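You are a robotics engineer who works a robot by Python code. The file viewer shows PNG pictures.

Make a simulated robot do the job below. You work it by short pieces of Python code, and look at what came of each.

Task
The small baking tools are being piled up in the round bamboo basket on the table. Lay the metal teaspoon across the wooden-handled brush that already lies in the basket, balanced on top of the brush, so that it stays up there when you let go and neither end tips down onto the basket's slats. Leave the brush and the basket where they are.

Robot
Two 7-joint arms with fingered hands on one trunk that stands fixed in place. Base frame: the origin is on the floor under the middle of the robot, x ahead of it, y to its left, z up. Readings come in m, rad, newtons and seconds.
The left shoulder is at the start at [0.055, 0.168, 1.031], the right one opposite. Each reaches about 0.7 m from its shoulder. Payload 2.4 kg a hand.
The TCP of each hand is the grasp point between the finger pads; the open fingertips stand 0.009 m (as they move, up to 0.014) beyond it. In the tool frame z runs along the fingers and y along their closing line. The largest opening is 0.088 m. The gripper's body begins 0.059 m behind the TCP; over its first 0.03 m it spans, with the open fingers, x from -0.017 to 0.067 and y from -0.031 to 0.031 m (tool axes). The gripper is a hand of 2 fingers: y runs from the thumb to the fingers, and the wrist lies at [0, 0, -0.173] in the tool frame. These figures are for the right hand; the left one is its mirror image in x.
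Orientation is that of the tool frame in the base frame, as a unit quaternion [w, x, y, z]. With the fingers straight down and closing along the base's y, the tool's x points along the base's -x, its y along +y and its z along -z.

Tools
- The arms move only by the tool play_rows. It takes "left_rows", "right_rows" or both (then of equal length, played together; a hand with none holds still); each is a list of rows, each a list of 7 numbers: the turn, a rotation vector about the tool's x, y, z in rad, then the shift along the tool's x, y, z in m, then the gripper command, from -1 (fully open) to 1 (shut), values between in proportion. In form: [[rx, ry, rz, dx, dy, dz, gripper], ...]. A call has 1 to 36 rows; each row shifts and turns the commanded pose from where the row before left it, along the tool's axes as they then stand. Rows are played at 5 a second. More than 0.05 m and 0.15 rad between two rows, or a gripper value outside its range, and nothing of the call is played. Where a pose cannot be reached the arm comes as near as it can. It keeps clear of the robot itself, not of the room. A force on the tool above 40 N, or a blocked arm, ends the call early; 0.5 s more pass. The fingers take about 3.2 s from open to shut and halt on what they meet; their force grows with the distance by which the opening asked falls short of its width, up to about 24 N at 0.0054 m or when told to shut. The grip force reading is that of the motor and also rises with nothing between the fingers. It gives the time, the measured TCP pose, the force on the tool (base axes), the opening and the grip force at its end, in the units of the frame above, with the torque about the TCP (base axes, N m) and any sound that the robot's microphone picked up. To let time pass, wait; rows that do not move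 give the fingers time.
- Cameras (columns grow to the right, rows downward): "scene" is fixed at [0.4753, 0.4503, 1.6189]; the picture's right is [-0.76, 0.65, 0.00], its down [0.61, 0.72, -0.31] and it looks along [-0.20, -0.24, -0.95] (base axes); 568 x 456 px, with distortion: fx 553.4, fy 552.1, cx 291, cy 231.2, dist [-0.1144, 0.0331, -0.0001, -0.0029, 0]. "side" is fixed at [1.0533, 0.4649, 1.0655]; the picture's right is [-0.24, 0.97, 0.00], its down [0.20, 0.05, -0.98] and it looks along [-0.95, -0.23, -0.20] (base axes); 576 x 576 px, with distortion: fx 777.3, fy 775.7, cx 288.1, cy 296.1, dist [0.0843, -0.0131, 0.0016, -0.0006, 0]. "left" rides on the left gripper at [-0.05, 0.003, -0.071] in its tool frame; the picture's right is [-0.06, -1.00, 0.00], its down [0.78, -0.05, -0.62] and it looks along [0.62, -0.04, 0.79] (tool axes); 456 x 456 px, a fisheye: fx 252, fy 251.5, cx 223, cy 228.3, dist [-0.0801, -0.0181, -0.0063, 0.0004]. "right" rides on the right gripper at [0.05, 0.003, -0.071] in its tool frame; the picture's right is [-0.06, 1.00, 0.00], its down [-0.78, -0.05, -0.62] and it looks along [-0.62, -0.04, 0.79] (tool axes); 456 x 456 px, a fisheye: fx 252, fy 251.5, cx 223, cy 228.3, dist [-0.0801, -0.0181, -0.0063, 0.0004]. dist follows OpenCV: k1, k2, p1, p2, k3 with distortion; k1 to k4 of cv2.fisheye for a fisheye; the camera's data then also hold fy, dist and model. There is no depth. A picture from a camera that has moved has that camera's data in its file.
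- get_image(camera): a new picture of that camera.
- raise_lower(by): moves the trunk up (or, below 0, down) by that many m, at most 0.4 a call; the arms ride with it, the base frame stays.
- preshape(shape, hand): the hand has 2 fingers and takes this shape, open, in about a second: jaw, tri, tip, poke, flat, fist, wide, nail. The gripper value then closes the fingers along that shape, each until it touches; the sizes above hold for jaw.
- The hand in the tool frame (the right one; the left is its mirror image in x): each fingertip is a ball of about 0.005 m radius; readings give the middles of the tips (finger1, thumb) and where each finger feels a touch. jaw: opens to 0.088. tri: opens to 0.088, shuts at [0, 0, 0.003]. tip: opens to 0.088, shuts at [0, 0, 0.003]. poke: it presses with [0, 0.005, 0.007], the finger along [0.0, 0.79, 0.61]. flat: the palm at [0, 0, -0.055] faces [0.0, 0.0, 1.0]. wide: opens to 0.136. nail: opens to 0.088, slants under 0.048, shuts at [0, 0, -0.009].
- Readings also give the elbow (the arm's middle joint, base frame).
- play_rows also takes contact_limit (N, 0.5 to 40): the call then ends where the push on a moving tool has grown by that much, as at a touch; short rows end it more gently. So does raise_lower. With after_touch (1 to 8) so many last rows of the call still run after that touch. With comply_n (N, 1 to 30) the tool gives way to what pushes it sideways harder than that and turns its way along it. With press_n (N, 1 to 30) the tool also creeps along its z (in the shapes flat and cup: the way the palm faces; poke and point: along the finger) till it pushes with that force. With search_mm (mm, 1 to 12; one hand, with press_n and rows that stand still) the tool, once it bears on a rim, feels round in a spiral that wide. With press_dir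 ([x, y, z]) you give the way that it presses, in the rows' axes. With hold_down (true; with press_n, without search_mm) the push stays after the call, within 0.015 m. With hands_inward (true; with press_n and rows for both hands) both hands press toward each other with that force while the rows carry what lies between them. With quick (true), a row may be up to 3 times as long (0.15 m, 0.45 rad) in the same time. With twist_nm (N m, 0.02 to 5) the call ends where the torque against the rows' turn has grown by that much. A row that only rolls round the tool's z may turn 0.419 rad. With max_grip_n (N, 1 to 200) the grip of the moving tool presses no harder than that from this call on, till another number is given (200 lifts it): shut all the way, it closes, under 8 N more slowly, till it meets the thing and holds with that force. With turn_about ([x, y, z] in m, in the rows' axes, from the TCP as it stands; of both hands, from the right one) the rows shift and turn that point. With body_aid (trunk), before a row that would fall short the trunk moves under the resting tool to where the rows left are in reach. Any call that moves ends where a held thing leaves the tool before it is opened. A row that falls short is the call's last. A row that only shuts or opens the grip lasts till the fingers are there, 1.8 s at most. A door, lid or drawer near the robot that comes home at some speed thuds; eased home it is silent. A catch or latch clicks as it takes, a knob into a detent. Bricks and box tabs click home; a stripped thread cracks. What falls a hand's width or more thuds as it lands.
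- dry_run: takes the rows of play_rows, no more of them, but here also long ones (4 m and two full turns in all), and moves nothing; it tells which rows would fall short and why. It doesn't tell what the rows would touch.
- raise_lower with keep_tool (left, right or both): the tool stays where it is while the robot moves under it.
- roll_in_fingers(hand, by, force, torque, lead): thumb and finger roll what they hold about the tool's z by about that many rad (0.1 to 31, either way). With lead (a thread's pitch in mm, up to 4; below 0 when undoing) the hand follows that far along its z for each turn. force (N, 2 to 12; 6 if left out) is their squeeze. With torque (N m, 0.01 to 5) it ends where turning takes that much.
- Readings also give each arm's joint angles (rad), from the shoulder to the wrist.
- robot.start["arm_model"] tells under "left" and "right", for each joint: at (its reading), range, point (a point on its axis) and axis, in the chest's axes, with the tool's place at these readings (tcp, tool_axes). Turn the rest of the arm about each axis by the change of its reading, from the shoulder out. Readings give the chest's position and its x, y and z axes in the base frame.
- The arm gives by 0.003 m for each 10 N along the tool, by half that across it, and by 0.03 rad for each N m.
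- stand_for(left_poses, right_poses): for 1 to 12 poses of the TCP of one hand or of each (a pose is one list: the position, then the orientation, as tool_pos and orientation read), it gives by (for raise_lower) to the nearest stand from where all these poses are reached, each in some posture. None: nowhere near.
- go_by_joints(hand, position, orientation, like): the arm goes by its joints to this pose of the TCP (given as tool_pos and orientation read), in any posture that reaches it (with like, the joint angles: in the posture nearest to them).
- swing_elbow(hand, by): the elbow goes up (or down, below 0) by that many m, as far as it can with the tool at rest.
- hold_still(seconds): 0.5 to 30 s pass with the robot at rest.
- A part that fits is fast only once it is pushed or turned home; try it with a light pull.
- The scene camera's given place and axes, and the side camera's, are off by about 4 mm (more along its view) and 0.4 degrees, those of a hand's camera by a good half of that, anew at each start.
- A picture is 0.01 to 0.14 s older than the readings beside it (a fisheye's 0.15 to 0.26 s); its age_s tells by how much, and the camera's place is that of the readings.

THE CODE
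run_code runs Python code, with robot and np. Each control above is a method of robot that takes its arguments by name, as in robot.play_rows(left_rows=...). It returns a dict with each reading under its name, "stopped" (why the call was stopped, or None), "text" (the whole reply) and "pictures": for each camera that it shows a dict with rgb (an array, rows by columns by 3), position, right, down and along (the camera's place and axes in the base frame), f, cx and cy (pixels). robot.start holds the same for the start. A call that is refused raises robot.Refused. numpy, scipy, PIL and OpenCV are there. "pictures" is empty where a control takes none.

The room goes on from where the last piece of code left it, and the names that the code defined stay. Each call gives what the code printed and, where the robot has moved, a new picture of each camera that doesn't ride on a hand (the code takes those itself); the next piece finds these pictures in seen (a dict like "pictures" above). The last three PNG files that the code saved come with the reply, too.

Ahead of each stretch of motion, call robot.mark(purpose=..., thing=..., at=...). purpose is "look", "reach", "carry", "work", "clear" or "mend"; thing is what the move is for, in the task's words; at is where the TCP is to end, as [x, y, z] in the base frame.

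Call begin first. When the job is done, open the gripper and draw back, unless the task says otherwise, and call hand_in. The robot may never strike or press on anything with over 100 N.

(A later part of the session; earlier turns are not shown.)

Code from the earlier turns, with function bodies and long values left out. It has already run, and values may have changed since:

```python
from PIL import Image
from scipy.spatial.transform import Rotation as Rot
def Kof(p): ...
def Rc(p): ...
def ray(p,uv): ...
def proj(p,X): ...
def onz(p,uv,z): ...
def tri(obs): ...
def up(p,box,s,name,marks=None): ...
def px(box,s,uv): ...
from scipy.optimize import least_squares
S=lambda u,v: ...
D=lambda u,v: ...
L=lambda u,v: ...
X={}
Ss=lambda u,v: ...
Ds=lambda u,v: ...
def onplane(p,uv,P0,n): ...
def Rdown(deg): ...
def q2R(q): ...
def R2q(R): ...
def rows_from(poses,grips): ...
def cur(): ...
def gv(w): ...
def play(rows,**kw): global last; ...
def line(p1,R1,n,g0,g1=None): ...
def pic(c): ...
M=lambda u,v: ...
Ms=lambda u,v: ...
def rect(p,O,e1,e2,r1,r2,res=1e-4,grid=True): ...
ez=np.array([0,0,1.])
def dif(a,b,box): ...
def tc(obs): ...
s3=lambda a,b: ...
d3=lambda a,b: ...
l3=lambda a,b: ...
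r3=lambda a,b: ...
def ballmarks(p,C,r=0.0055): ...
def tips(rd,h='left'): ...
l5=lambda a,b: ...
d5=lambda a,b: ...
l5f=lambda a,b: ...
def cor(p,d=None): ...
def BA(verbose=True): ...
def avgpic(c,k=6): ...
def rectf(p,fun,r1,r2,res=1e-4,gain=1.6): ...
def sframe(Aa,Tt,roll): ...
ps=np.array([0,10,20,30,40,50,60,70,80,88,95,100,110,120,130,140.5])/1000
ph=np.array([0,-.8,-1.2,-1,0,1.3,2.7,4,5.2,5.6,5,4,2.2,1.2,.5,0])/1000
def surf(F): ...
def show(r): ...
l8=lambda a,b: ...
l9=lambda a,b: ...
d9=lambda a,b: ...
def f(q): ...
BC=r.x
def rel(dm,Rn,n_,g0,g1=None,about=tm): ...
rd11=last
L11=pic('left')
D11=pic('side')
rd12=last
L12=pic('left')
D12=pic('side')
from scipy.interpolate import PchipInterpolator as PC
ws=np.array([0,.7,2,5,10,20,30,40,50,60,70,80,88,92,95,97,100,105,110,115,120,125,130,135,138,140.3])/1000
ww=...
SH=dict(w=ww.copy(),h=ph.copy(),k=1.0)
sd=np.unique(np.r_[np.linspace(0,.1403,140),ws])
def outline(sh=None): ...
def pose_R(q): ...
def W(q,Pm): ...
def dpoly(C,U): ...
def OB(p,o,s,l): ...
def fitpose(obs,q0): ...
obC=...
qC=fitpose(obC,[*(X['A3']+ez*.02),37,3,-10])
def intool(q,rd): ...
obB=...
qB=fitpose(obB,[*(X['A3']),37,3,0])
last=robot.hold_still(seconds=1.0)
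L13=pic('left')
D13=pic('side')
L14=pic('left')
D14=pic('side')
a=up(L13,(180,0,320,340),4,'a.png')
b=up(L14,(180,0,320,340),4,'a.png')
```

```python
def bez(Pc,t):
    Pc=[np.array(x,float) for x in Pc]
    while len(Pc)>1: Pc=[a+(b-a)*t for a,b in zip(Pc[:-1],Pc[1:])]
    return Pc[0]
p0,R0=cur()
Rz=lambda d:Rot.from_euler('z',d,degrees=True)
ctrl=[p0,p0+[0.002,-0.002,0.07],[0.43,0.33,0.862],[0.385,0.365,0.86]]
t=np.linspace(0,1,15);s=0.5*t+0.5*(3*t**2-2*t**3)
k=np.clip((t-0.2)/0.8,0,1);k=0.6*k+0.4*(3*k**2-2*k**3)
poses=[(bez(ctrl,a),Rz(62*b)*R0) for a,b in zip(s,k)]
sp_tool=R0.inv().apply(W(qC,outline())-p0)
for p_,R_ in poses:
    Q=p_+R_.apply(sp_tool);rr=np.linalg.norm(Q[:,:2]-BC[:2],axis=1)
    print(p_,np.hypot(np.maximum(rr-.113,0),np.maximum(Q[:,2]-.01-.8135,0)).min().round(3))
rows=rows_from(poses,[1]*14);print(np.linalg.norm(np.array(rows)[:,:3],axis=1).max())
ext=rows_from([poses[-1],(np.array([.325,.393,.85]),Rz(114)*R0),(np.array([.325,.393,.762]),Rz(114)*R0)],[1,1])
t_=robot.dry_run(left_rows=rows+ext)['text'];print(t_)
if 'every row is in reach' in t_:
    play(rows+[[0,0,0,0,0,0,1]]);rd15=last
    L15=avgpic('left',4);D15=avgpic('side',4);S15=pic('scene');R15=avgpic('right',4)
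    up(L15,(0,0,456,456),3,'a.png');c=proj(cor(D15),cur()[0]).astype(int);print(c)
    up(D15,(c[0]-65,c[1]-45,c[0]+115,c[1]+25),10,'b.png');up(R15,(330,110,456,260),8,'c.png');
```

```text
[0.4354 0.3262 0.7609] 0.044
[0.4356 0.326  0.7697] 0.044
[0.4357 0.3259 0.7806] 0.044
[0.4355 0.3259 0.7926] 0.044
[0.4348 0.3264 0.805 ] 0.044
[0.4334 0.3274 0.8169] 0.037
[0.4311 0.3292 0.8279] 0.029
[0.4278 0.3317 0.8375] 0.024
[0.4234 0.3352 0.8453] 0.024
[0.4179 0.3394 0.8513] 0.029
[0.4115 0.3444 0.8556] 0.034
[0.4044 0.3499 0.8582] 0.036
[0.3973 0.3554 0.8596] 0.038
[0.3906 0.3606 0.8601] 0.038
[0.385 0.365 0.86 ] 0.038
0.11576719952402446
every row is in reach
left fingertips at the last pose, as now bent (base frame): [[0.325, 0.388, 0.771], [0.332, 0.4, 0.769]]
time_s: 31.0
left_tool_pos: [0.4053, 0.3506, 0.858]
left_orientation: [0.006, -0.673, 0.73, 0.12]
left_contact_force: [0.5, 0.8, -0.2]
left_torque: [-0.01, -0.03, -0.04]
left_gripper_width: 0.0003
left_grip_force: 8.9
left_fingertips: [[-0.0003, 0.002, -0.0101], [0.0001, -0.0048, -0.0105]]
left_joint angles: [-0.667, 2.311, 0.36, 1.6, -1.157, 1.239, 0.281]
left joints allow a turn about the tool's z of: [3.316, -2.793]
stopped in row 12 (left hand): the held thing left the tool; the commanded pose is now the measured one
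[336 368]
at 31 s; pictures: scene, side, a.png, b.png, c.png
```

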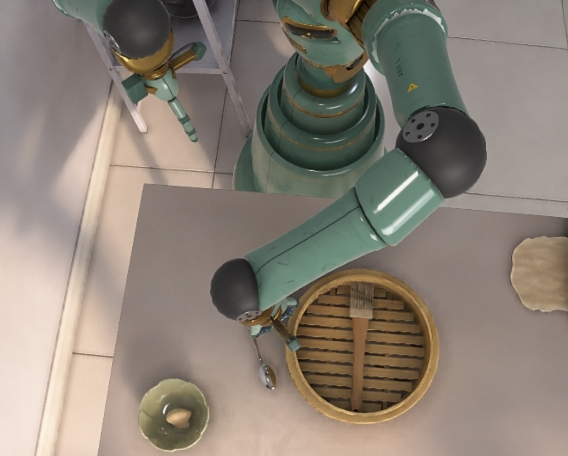

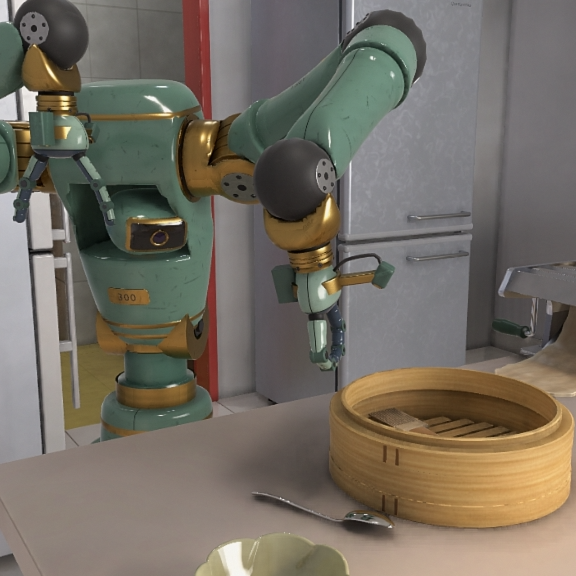

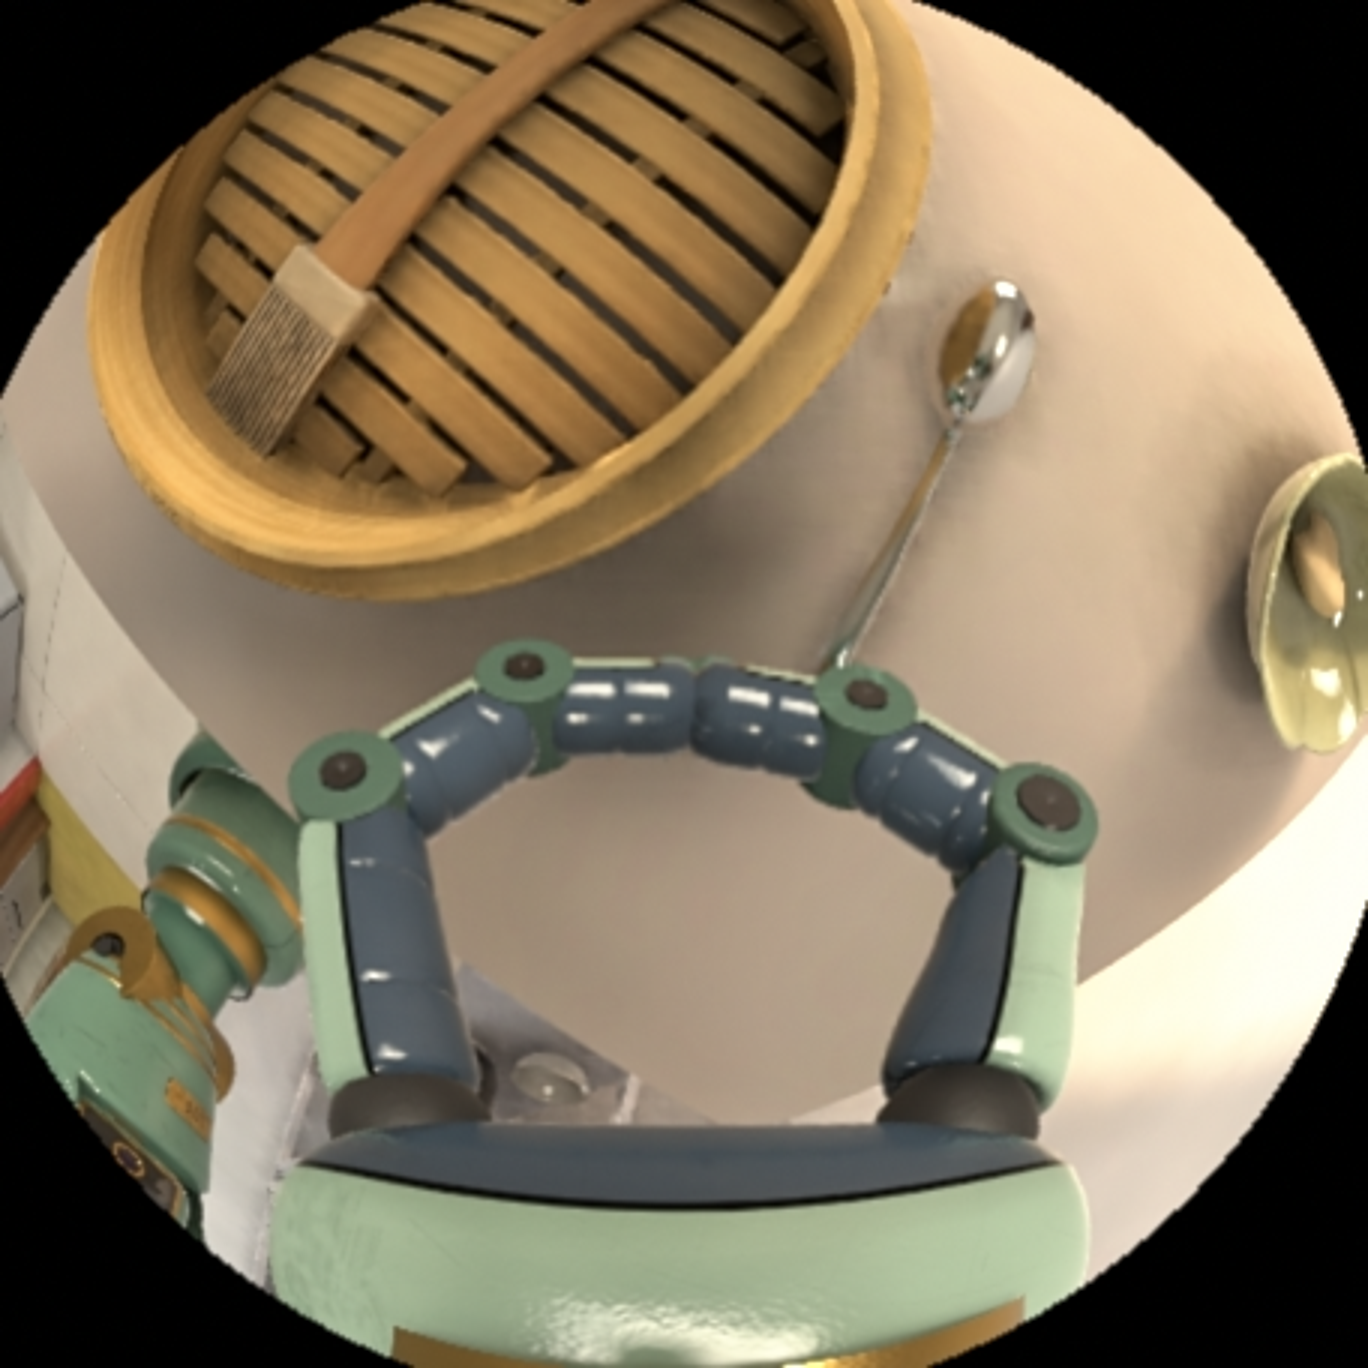

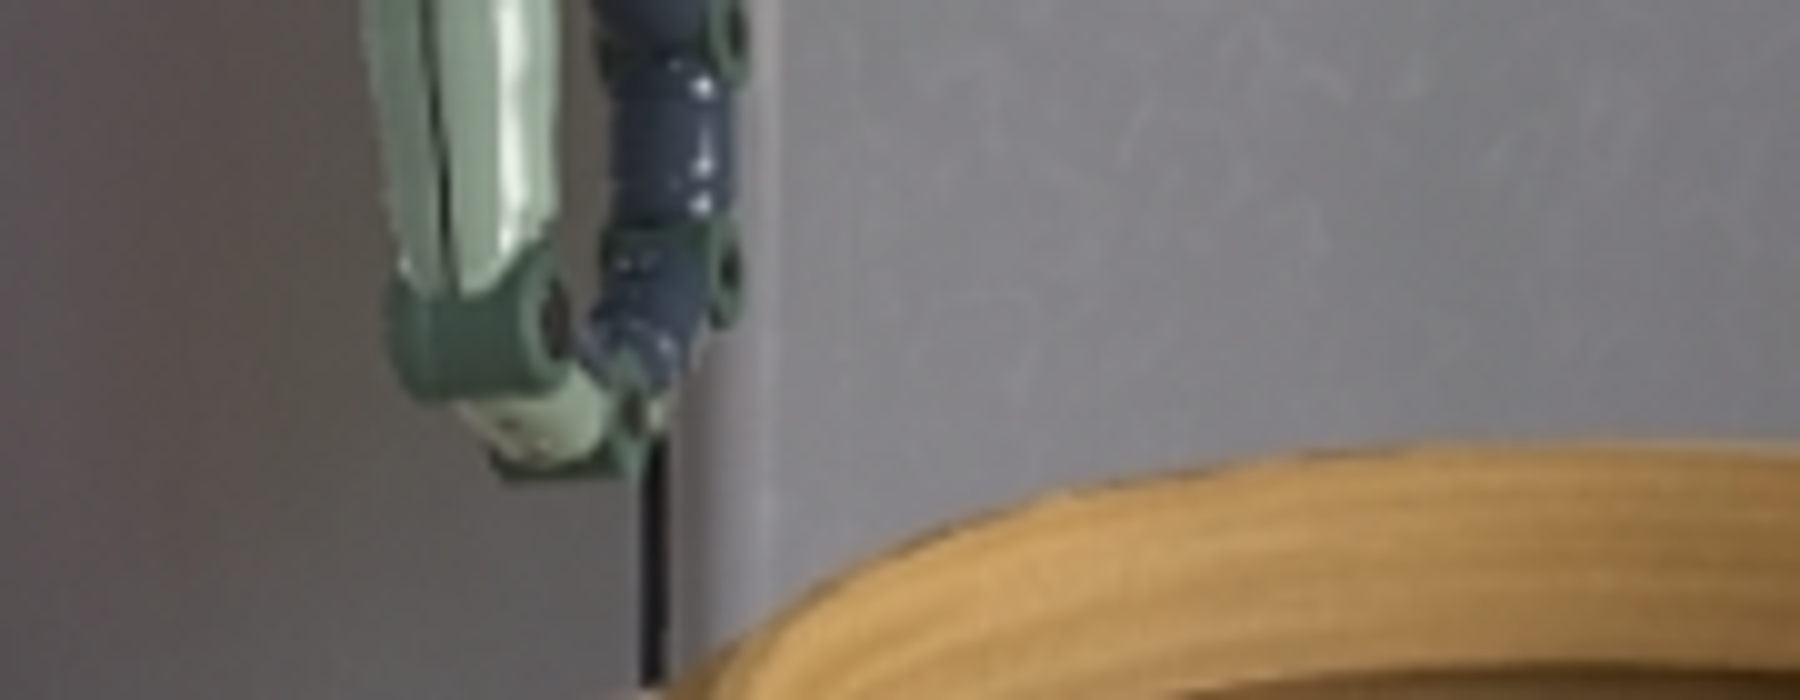

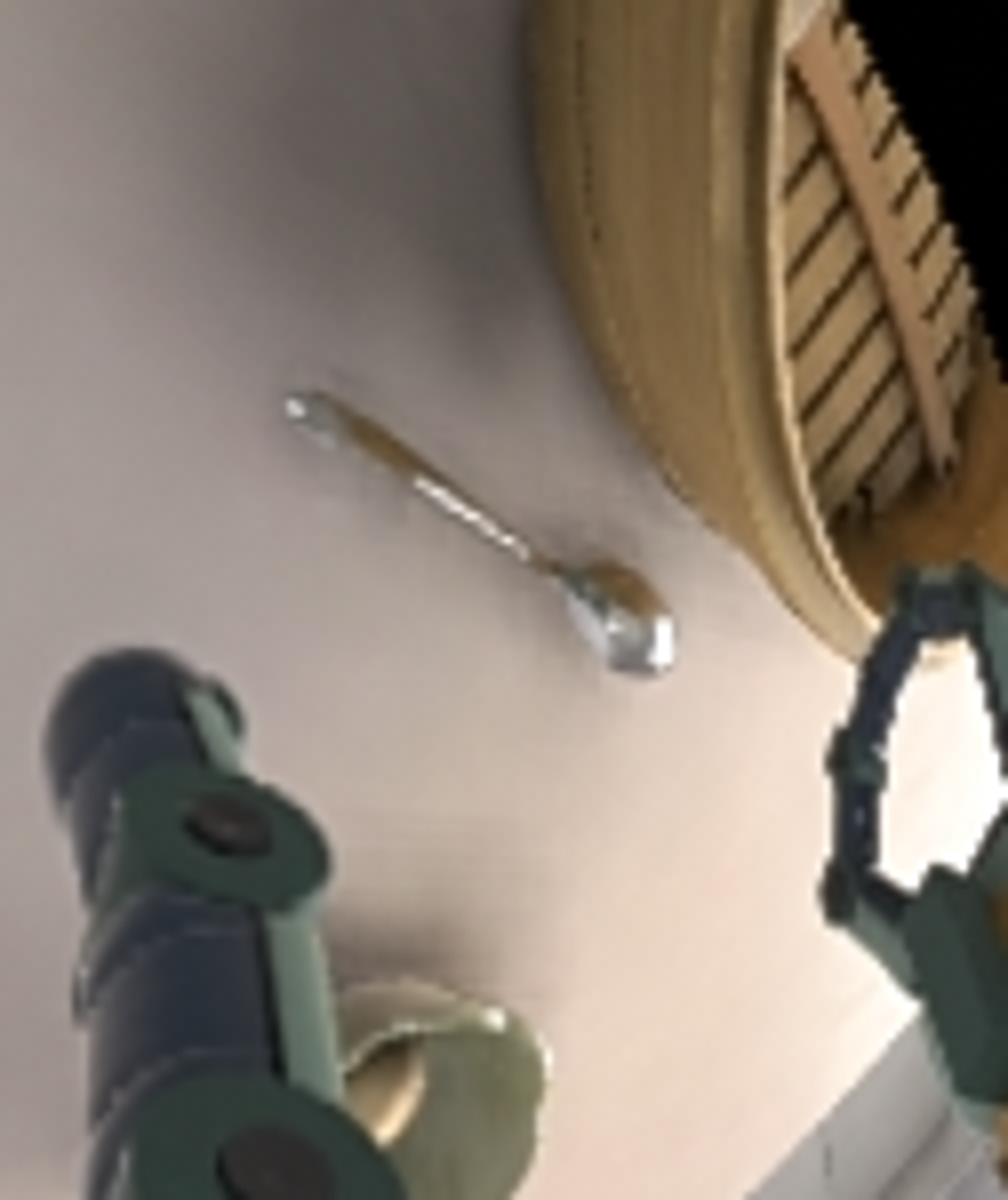

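```python
print(last['text'])
L16=avgpic('left',4);D16=avgpic('side',4);S16=avgpic('scene',4);R16=avgpic('right',4)
print(dif(D15,D16,(245,480,400,540)),dif(L15,L16,(270,85,350,230)))
up(D16,(245,478,405,543),11,'a.png');up(L16,(265,85,355,235),10,'b.png');up(S16,(235,320,300,400),14,'c.png');
```

```text
time_s: 31.0
left_tool_pos: [0.4053, 0.3506, 0.858]
left_orientation: [0.006, -0.673, 0.73, 0.12]
left_contact_force: [0.5, 0.8, -0.2]
left_torque: [-0.01, -0.03, -0.04]
left_gripper_width: 0.0003
left_grip_force: 8.9
left_shape: nail
left_fingertips: [[-0.0003, 0.002, -0.0101], [0.0001, -0.0048, -0.0105]]
left_joint angles: [-0.667, 2.311, 0.36, 1.6, -1.157, 1.239, 0.281]
left_elbow: [0.211, 0.3597, 1.1456]
right_tool_pos: [0.351, 0.0637, 0.9837]
right_orientation: [-0.002, -0.001, 1.0, -0.001]
right_contact_force: [0.0, 0.2, 0.7]
right_torque: [0.04, 0.01, -0.01]
right_gripper_width: 0.0881
right_grip_force: 0.1
right_shape: jaw
right_fingertips: [[-0.0004, 0.0483, 0.0043], [-0.0002, -0.0503, 0.0034]]
right_joint angles: [1.735, 0.075, -1.127, 1.651, 1.634, -2.012, 0.023]
right_elbow: [0.3252, -0.1617, 1.0499]
left joints allow a turn about the tool's z of: [3.316, -2.793]
trunk travel left (down, up): [-0.262, 0.588]
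chest position: [0.0385, 0.0013, 1.0331]
chest axes: [[0.9898, -0.0002, -0.1426], [0.0, 1.0, -0.0016], [0.1426, 0.0016, 0.9898]]
stopped in row 12 (left hand): the held thing left the tool; the commanded pose is now the measured one
(np.float64(0.42), np.int64(2)) (np.float64(1.83), np.int64(5))
at 31 s; pictures: a.png, b.png, c.png
```

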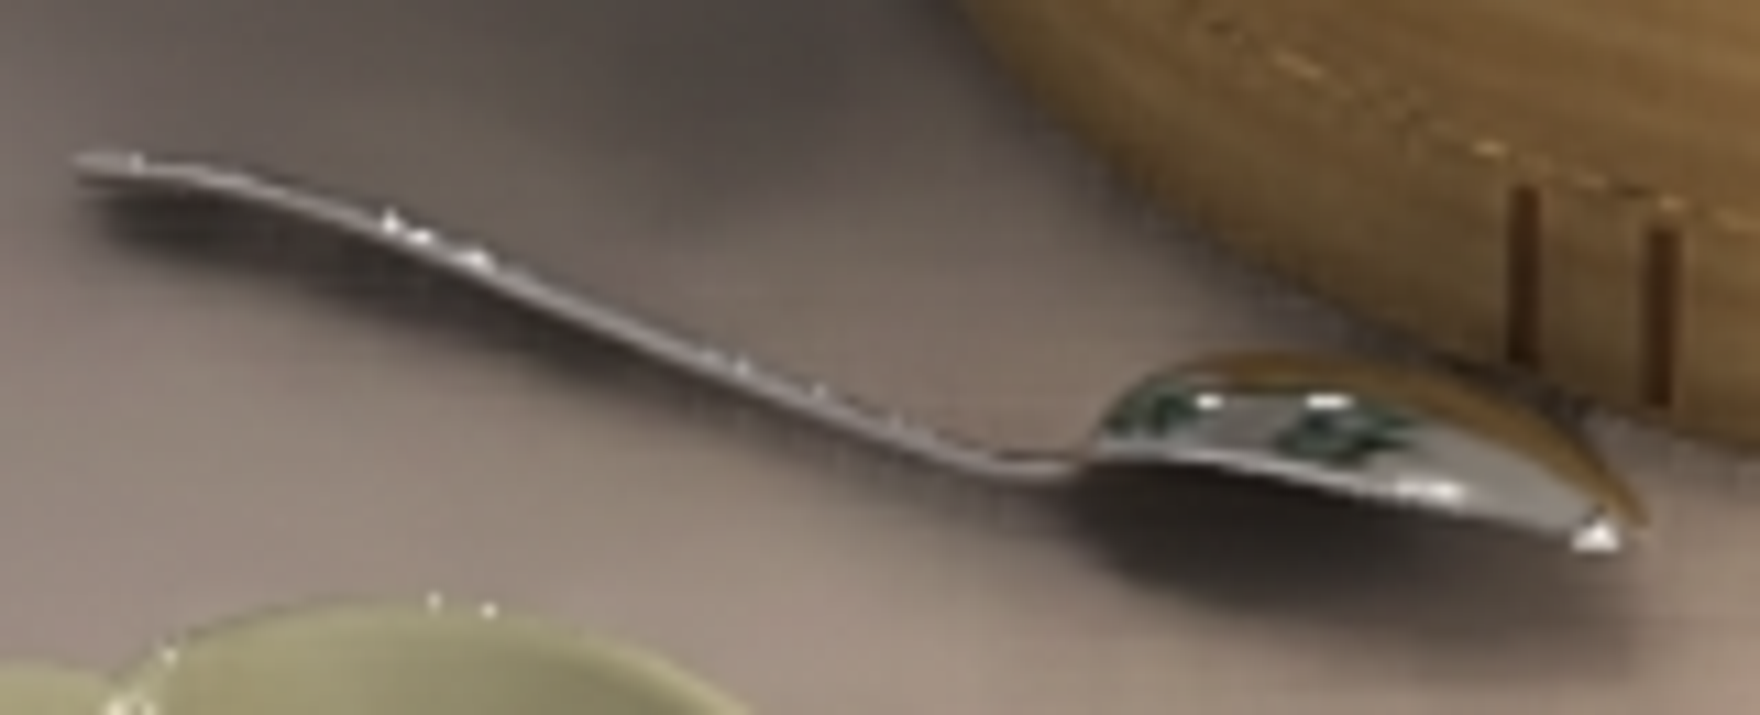

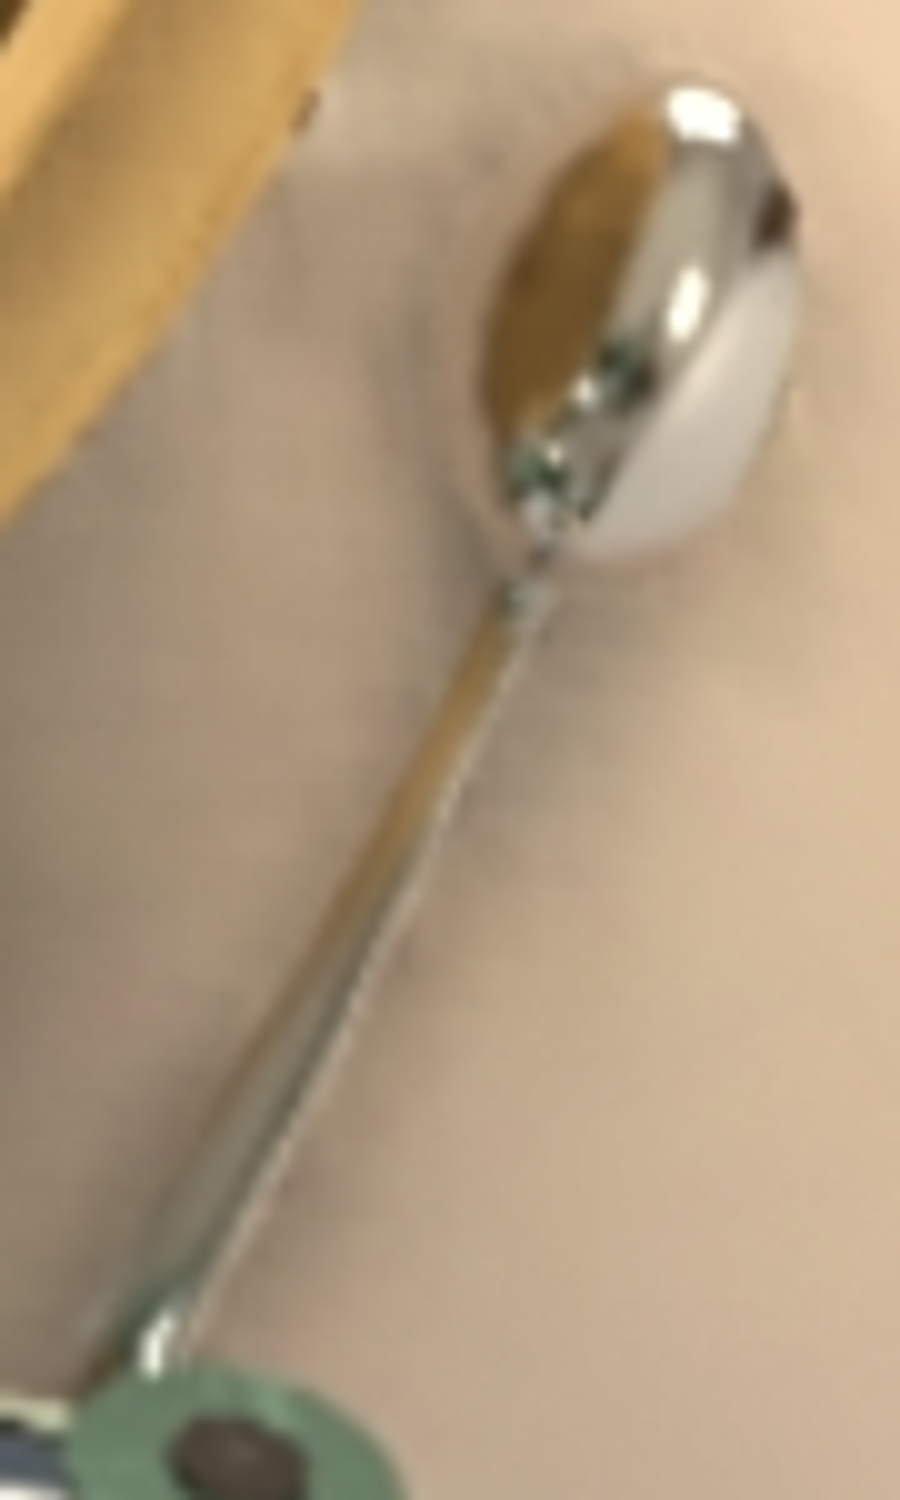

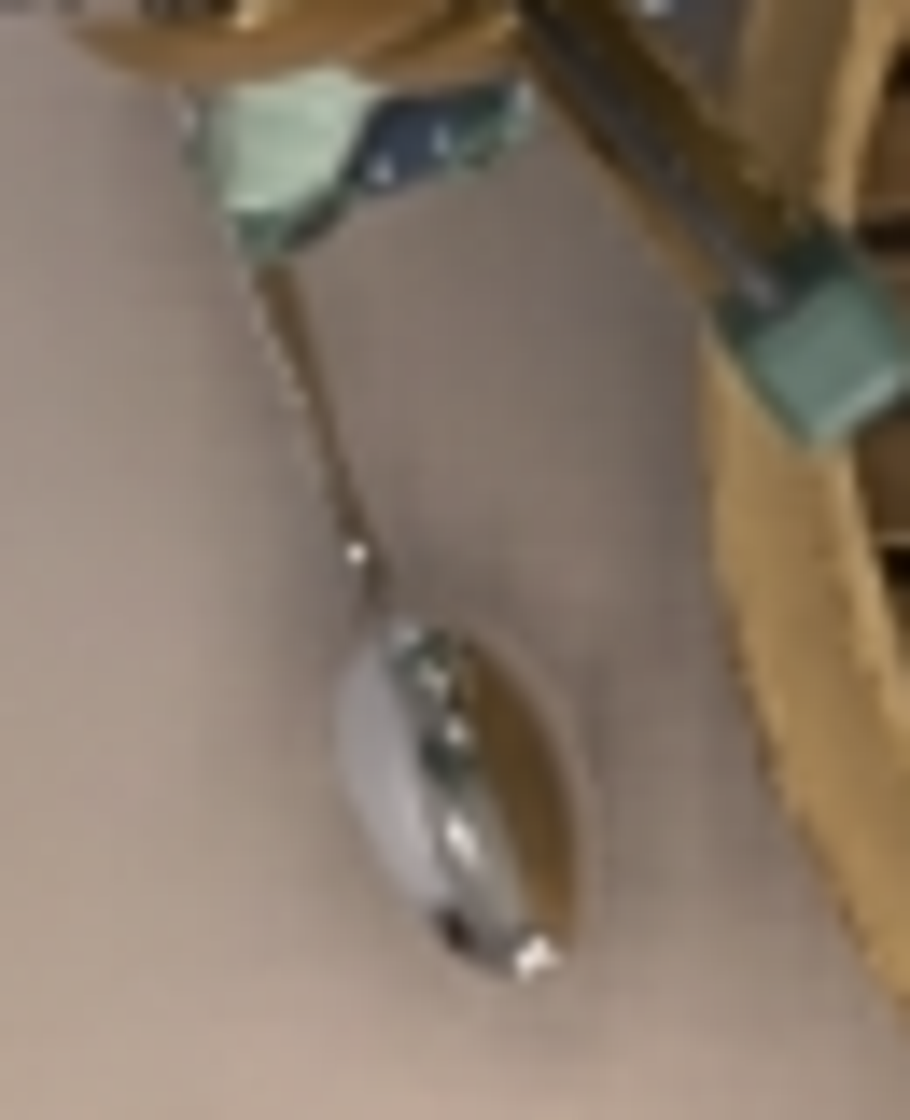

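```python
robot.mark(purpose='mend',thing='metal teaspoon',at=[0.45,0.33,0.745])
play([[0,0,0,0,0,0,gv(0.018)]]*4);rd17=last
L17=avgpic('left',4);D17=avgpic('side',4);S17=avgpic('scene',4);R17=avgpic('right',4)
print(dif(D17,D16,(245,480,400,540)),dif(L17,L16,(270,85,350,230)))
up(D17,(245,478,405,543),11,'a.png');up(L17,(255,85,355,250),10,'b.png');up(R17,(355,145,430,205),14,'c.png');
```

```text
time_s: 32.7
left_tool_pos: [0.4056, 0.3502, 0.8582]
left_orientation: [0.007, -0.673, 0.73, 0.119]
left_contact_force: [0.5, -0.1, 0.7]
left_mean force: [0.1, -0.12, 0.04]
left_torque: [0.02, 0.0, -0.01]
left_gripper_width: 0.017
left_grip_force: 0.1
left_fingertips: [[0.0001, 0.014, -0.0094], [-0.0002, -0.0148, -0.0088]]
left_joint angles: [-0.667, 2.313, 0.36, 1.6, -1.159, 1.239, 0.281]
left joints allow a turn about the tool's z of: [3.316, -2.793]
(np.float64(2.26), np.int64(124)) (np.float64(9.8), np.int64(158))
at 33 s; pictures: scene, side, a.png, b.png, c.png
```

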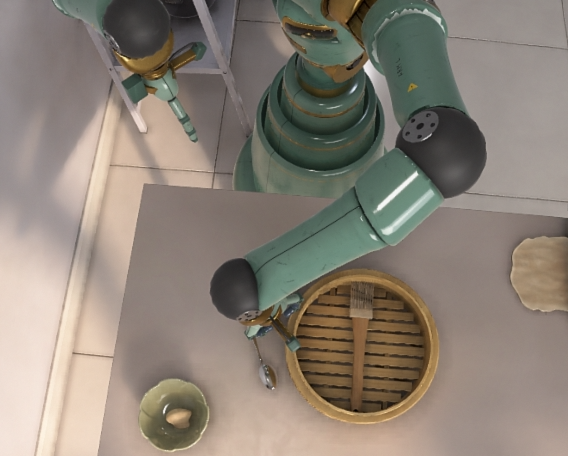

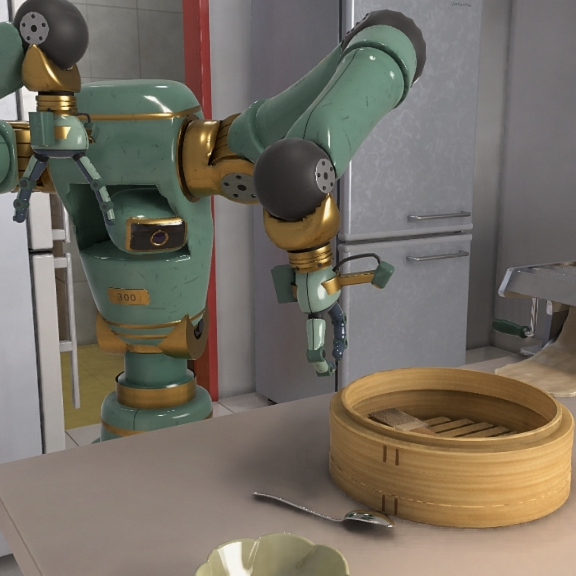

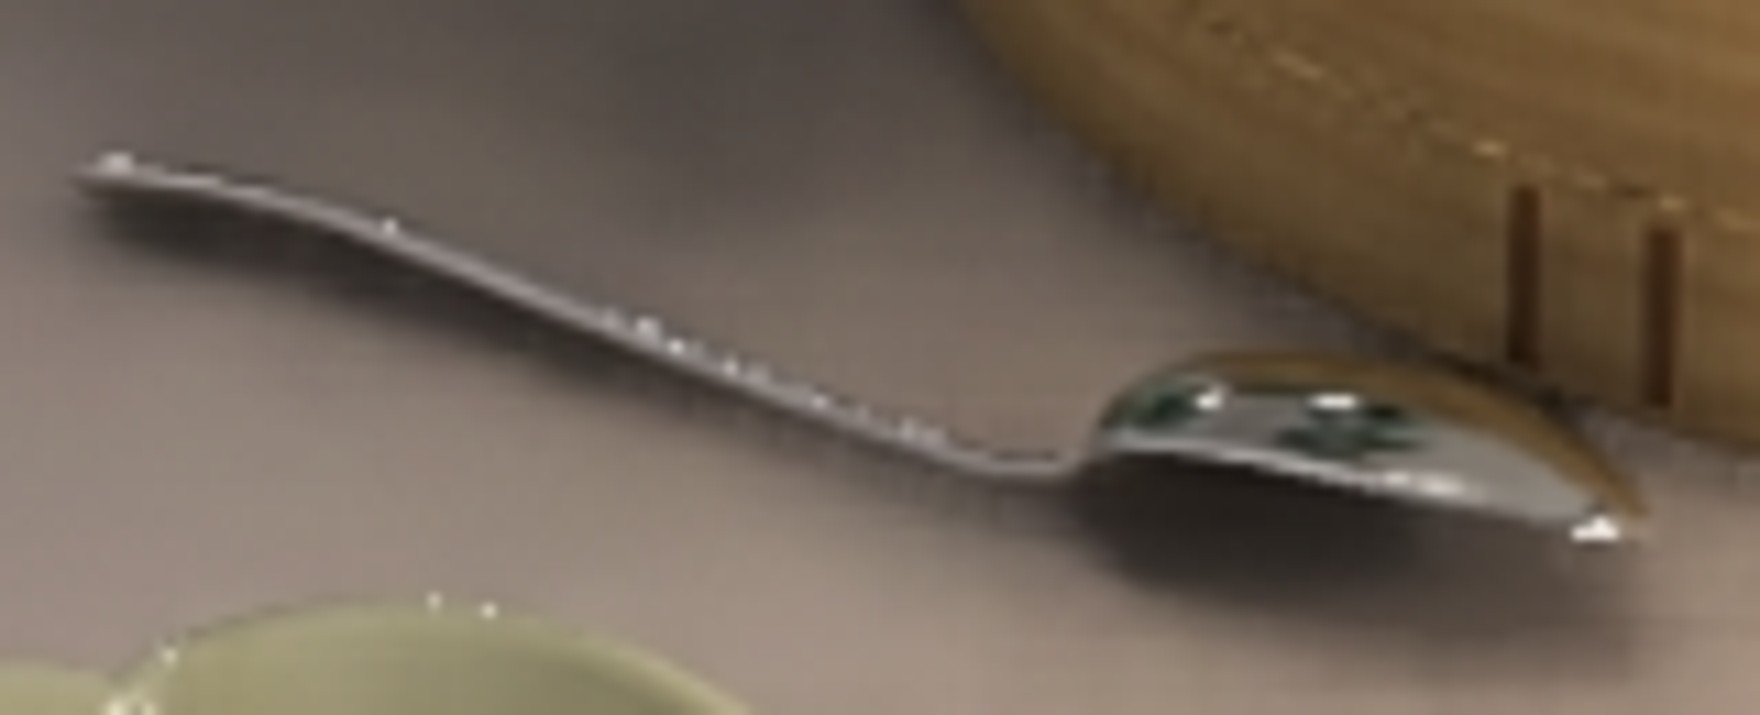

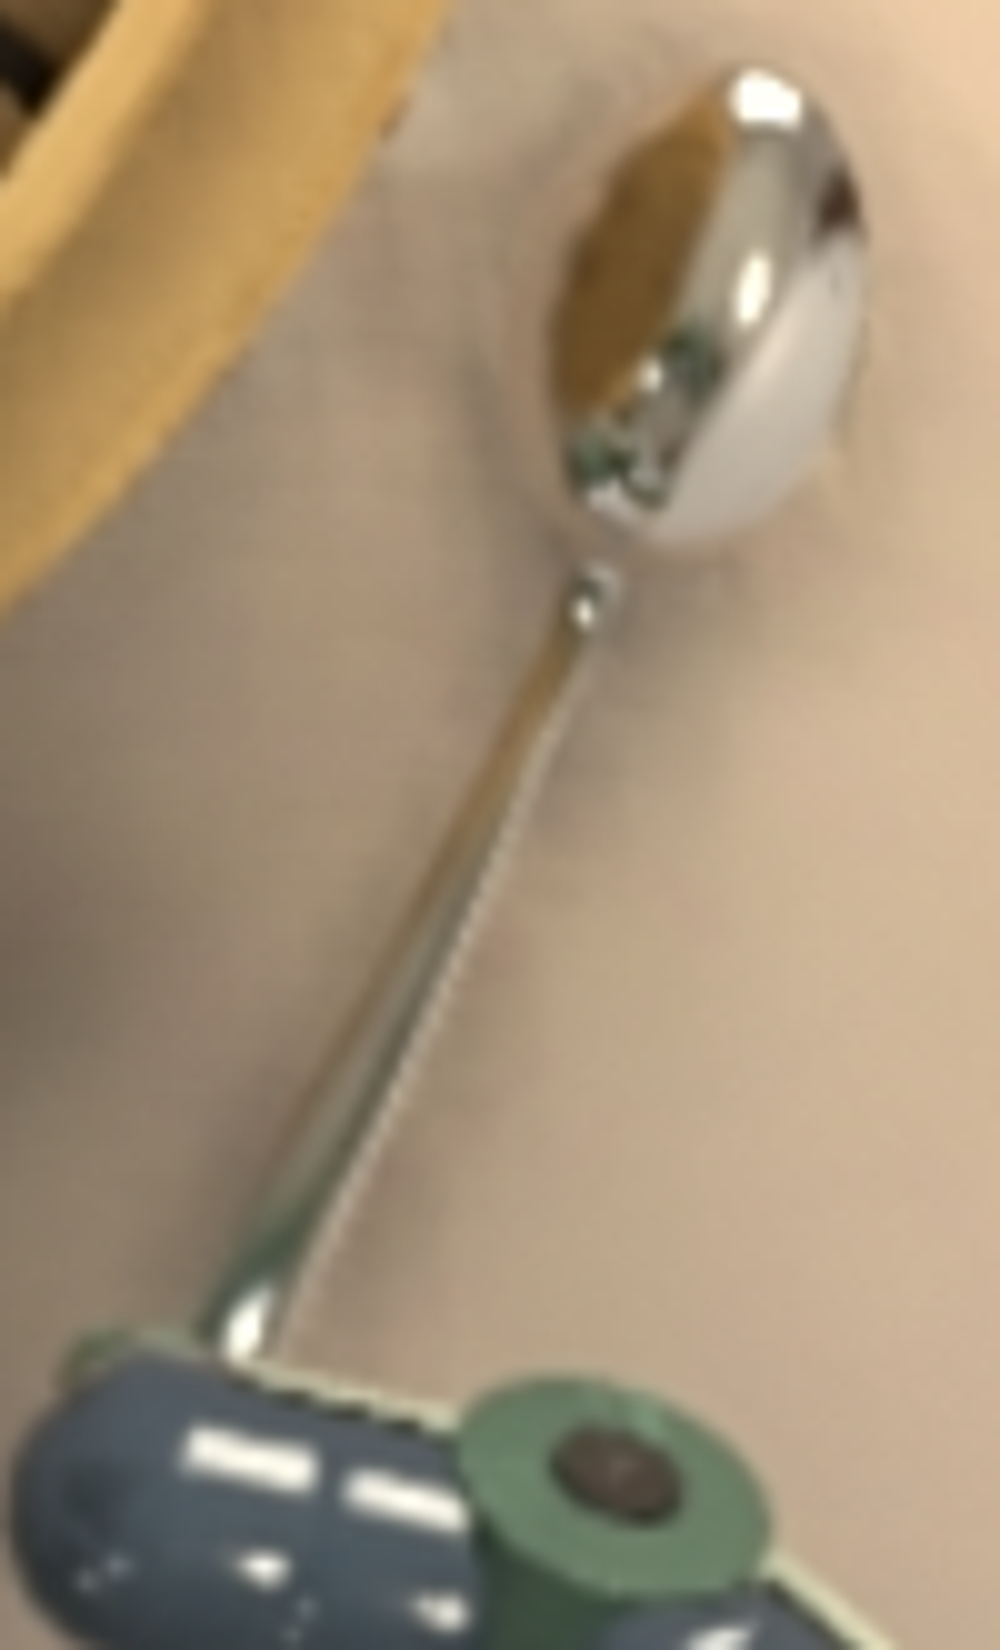

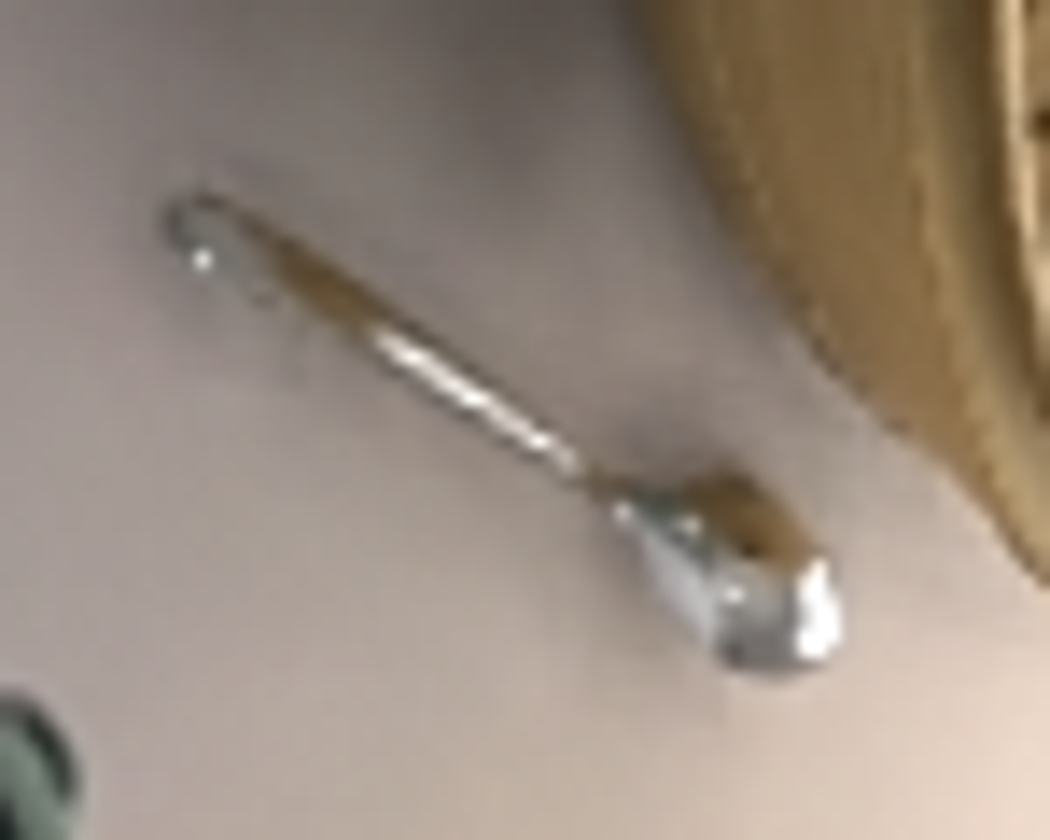

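```python
d17=lambda a,b:(D17,px((245,478),11,(a,b)));l17=lambda a,b:(L17,px((255,85),10,(a,b)));r17=lambda a,b:(R17,px((355,145),14,(a,b)));s17=lambda a,b:(S16,px((235,320),14,(a,b)))
A4,e=tc([d17(76,177),r17(168,205)]);print(A4,e)
T4,e=tc([d17(1635,533),l17(778,58),r17(832,655),s17(545,985)]);print(T4,e)
N4,e=tc([d17(1085,455),l17(606,548),r17(612,497),s17(385,612)]);print(N4,e)
obD=[OB(L17,(255,85),10,[(775,58),(830,115),(868,240),(850,390),(790,485),(710,545),(640,560),(598,655),(520,830),(452,1000),(365,1190),(292,1340),(200,1320),(285,1130),(420,880),(545,640),(505,330),(540,200),(640,95),(520,450)]),
OB(D17,(245,478),11,[(76,177),(200,187),(300,208),(400,245),(500,283),(600,325),(700,366),(800,404),(900,440),(1000,466),(1060,467),(1110,446),(1200,450),(1300,468),(1400,488),(1500,510),(1600,538),(1648,525)]),
OB(R17,(355,145),14,[(163,212),(200,193),(310,248),(420,335),(560,440),(200,275),(340,335),(540,462),(740,470),(805,535),(842,630),(790,678),(720,662),(650,580)])]
qD=fitpose(obD,[*A4,71,0,152])
RD=pose_R(qD);E=RD.as_matrix().T
Wd=W(qD,outline());Om=outline()
for i in range(0,len(sd),8): print((Om[i,0]*1000).round(),((Wd[i,2]-.74)*1000).round(1),((Wd[len(sd)*2-1-i,2]-.74)*1000).round(1))
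print('view dir in spoon frame',RD.inv().apply(ray(cor(D17),(330,512))))
side=lambda a,b:qD[:3]+a[:,None]*E[0]+b[:,None]*E[2]
Image.fromarray(np.vstack([rectf(D17,side,(-.01,.15),(-.015,.015)),rectf(D16,side,(-.01,.15),(-.015,.015))]+[rectf(p_,surf((qD[:3],*E)),(-.01,.15),(-.02,.02)) for p_ in (L17,S17)])).save('a.png')
up(L17,(20,0,320,210),6,'b.png');
```

```text
[0.4269 0.2768 0.741 ] [array([ 0.4, -0.2]), array([-0.2,  0.1])]
[0.4734 0.4093 0.75  ] [array([-0.3,  0.1]), array([ 0.3, -0.2]), array([ 0.4, -0.7]), array([-0.9,  0.2])]
[0.46   0.3655 0.7413] [array([-1.1,  2.8]), array([-1.6, -0. ]), array([1.4, 0.6]), array([-0.7, -0.7])]
pose [  0.4292   0.2757   0.7417  72.0704   3.306  149.4421] rms 0.63
0.0 2.3 1.1
5.0 4.4 0.3
12.0 5.5 0.9
20.0 6.2 1.5
27.0 6.5 1.9
34.0 6.5 2.0
41.0 6.0 1.9
49.0 5.3 1.7
57.0 4.6 1.5
64.0 3.9 1.3
71.0 3.3 1.1
79.0 2.8 0.9
86.0 2.8 0.9
92.0 3.6 1.2
98.0 6.6 0.4
105.0 11.2 -0.9
111.0 13.3 -0.7
118.0 14.6 0.1
125.0 14.9 1.5
131.0 14.4 3.4
138.0 12.6 6.5
view dir in spoon frame [-0.4441 -0.8957 -0.0221]
at 33 s; pictures: a.png, b.png
```

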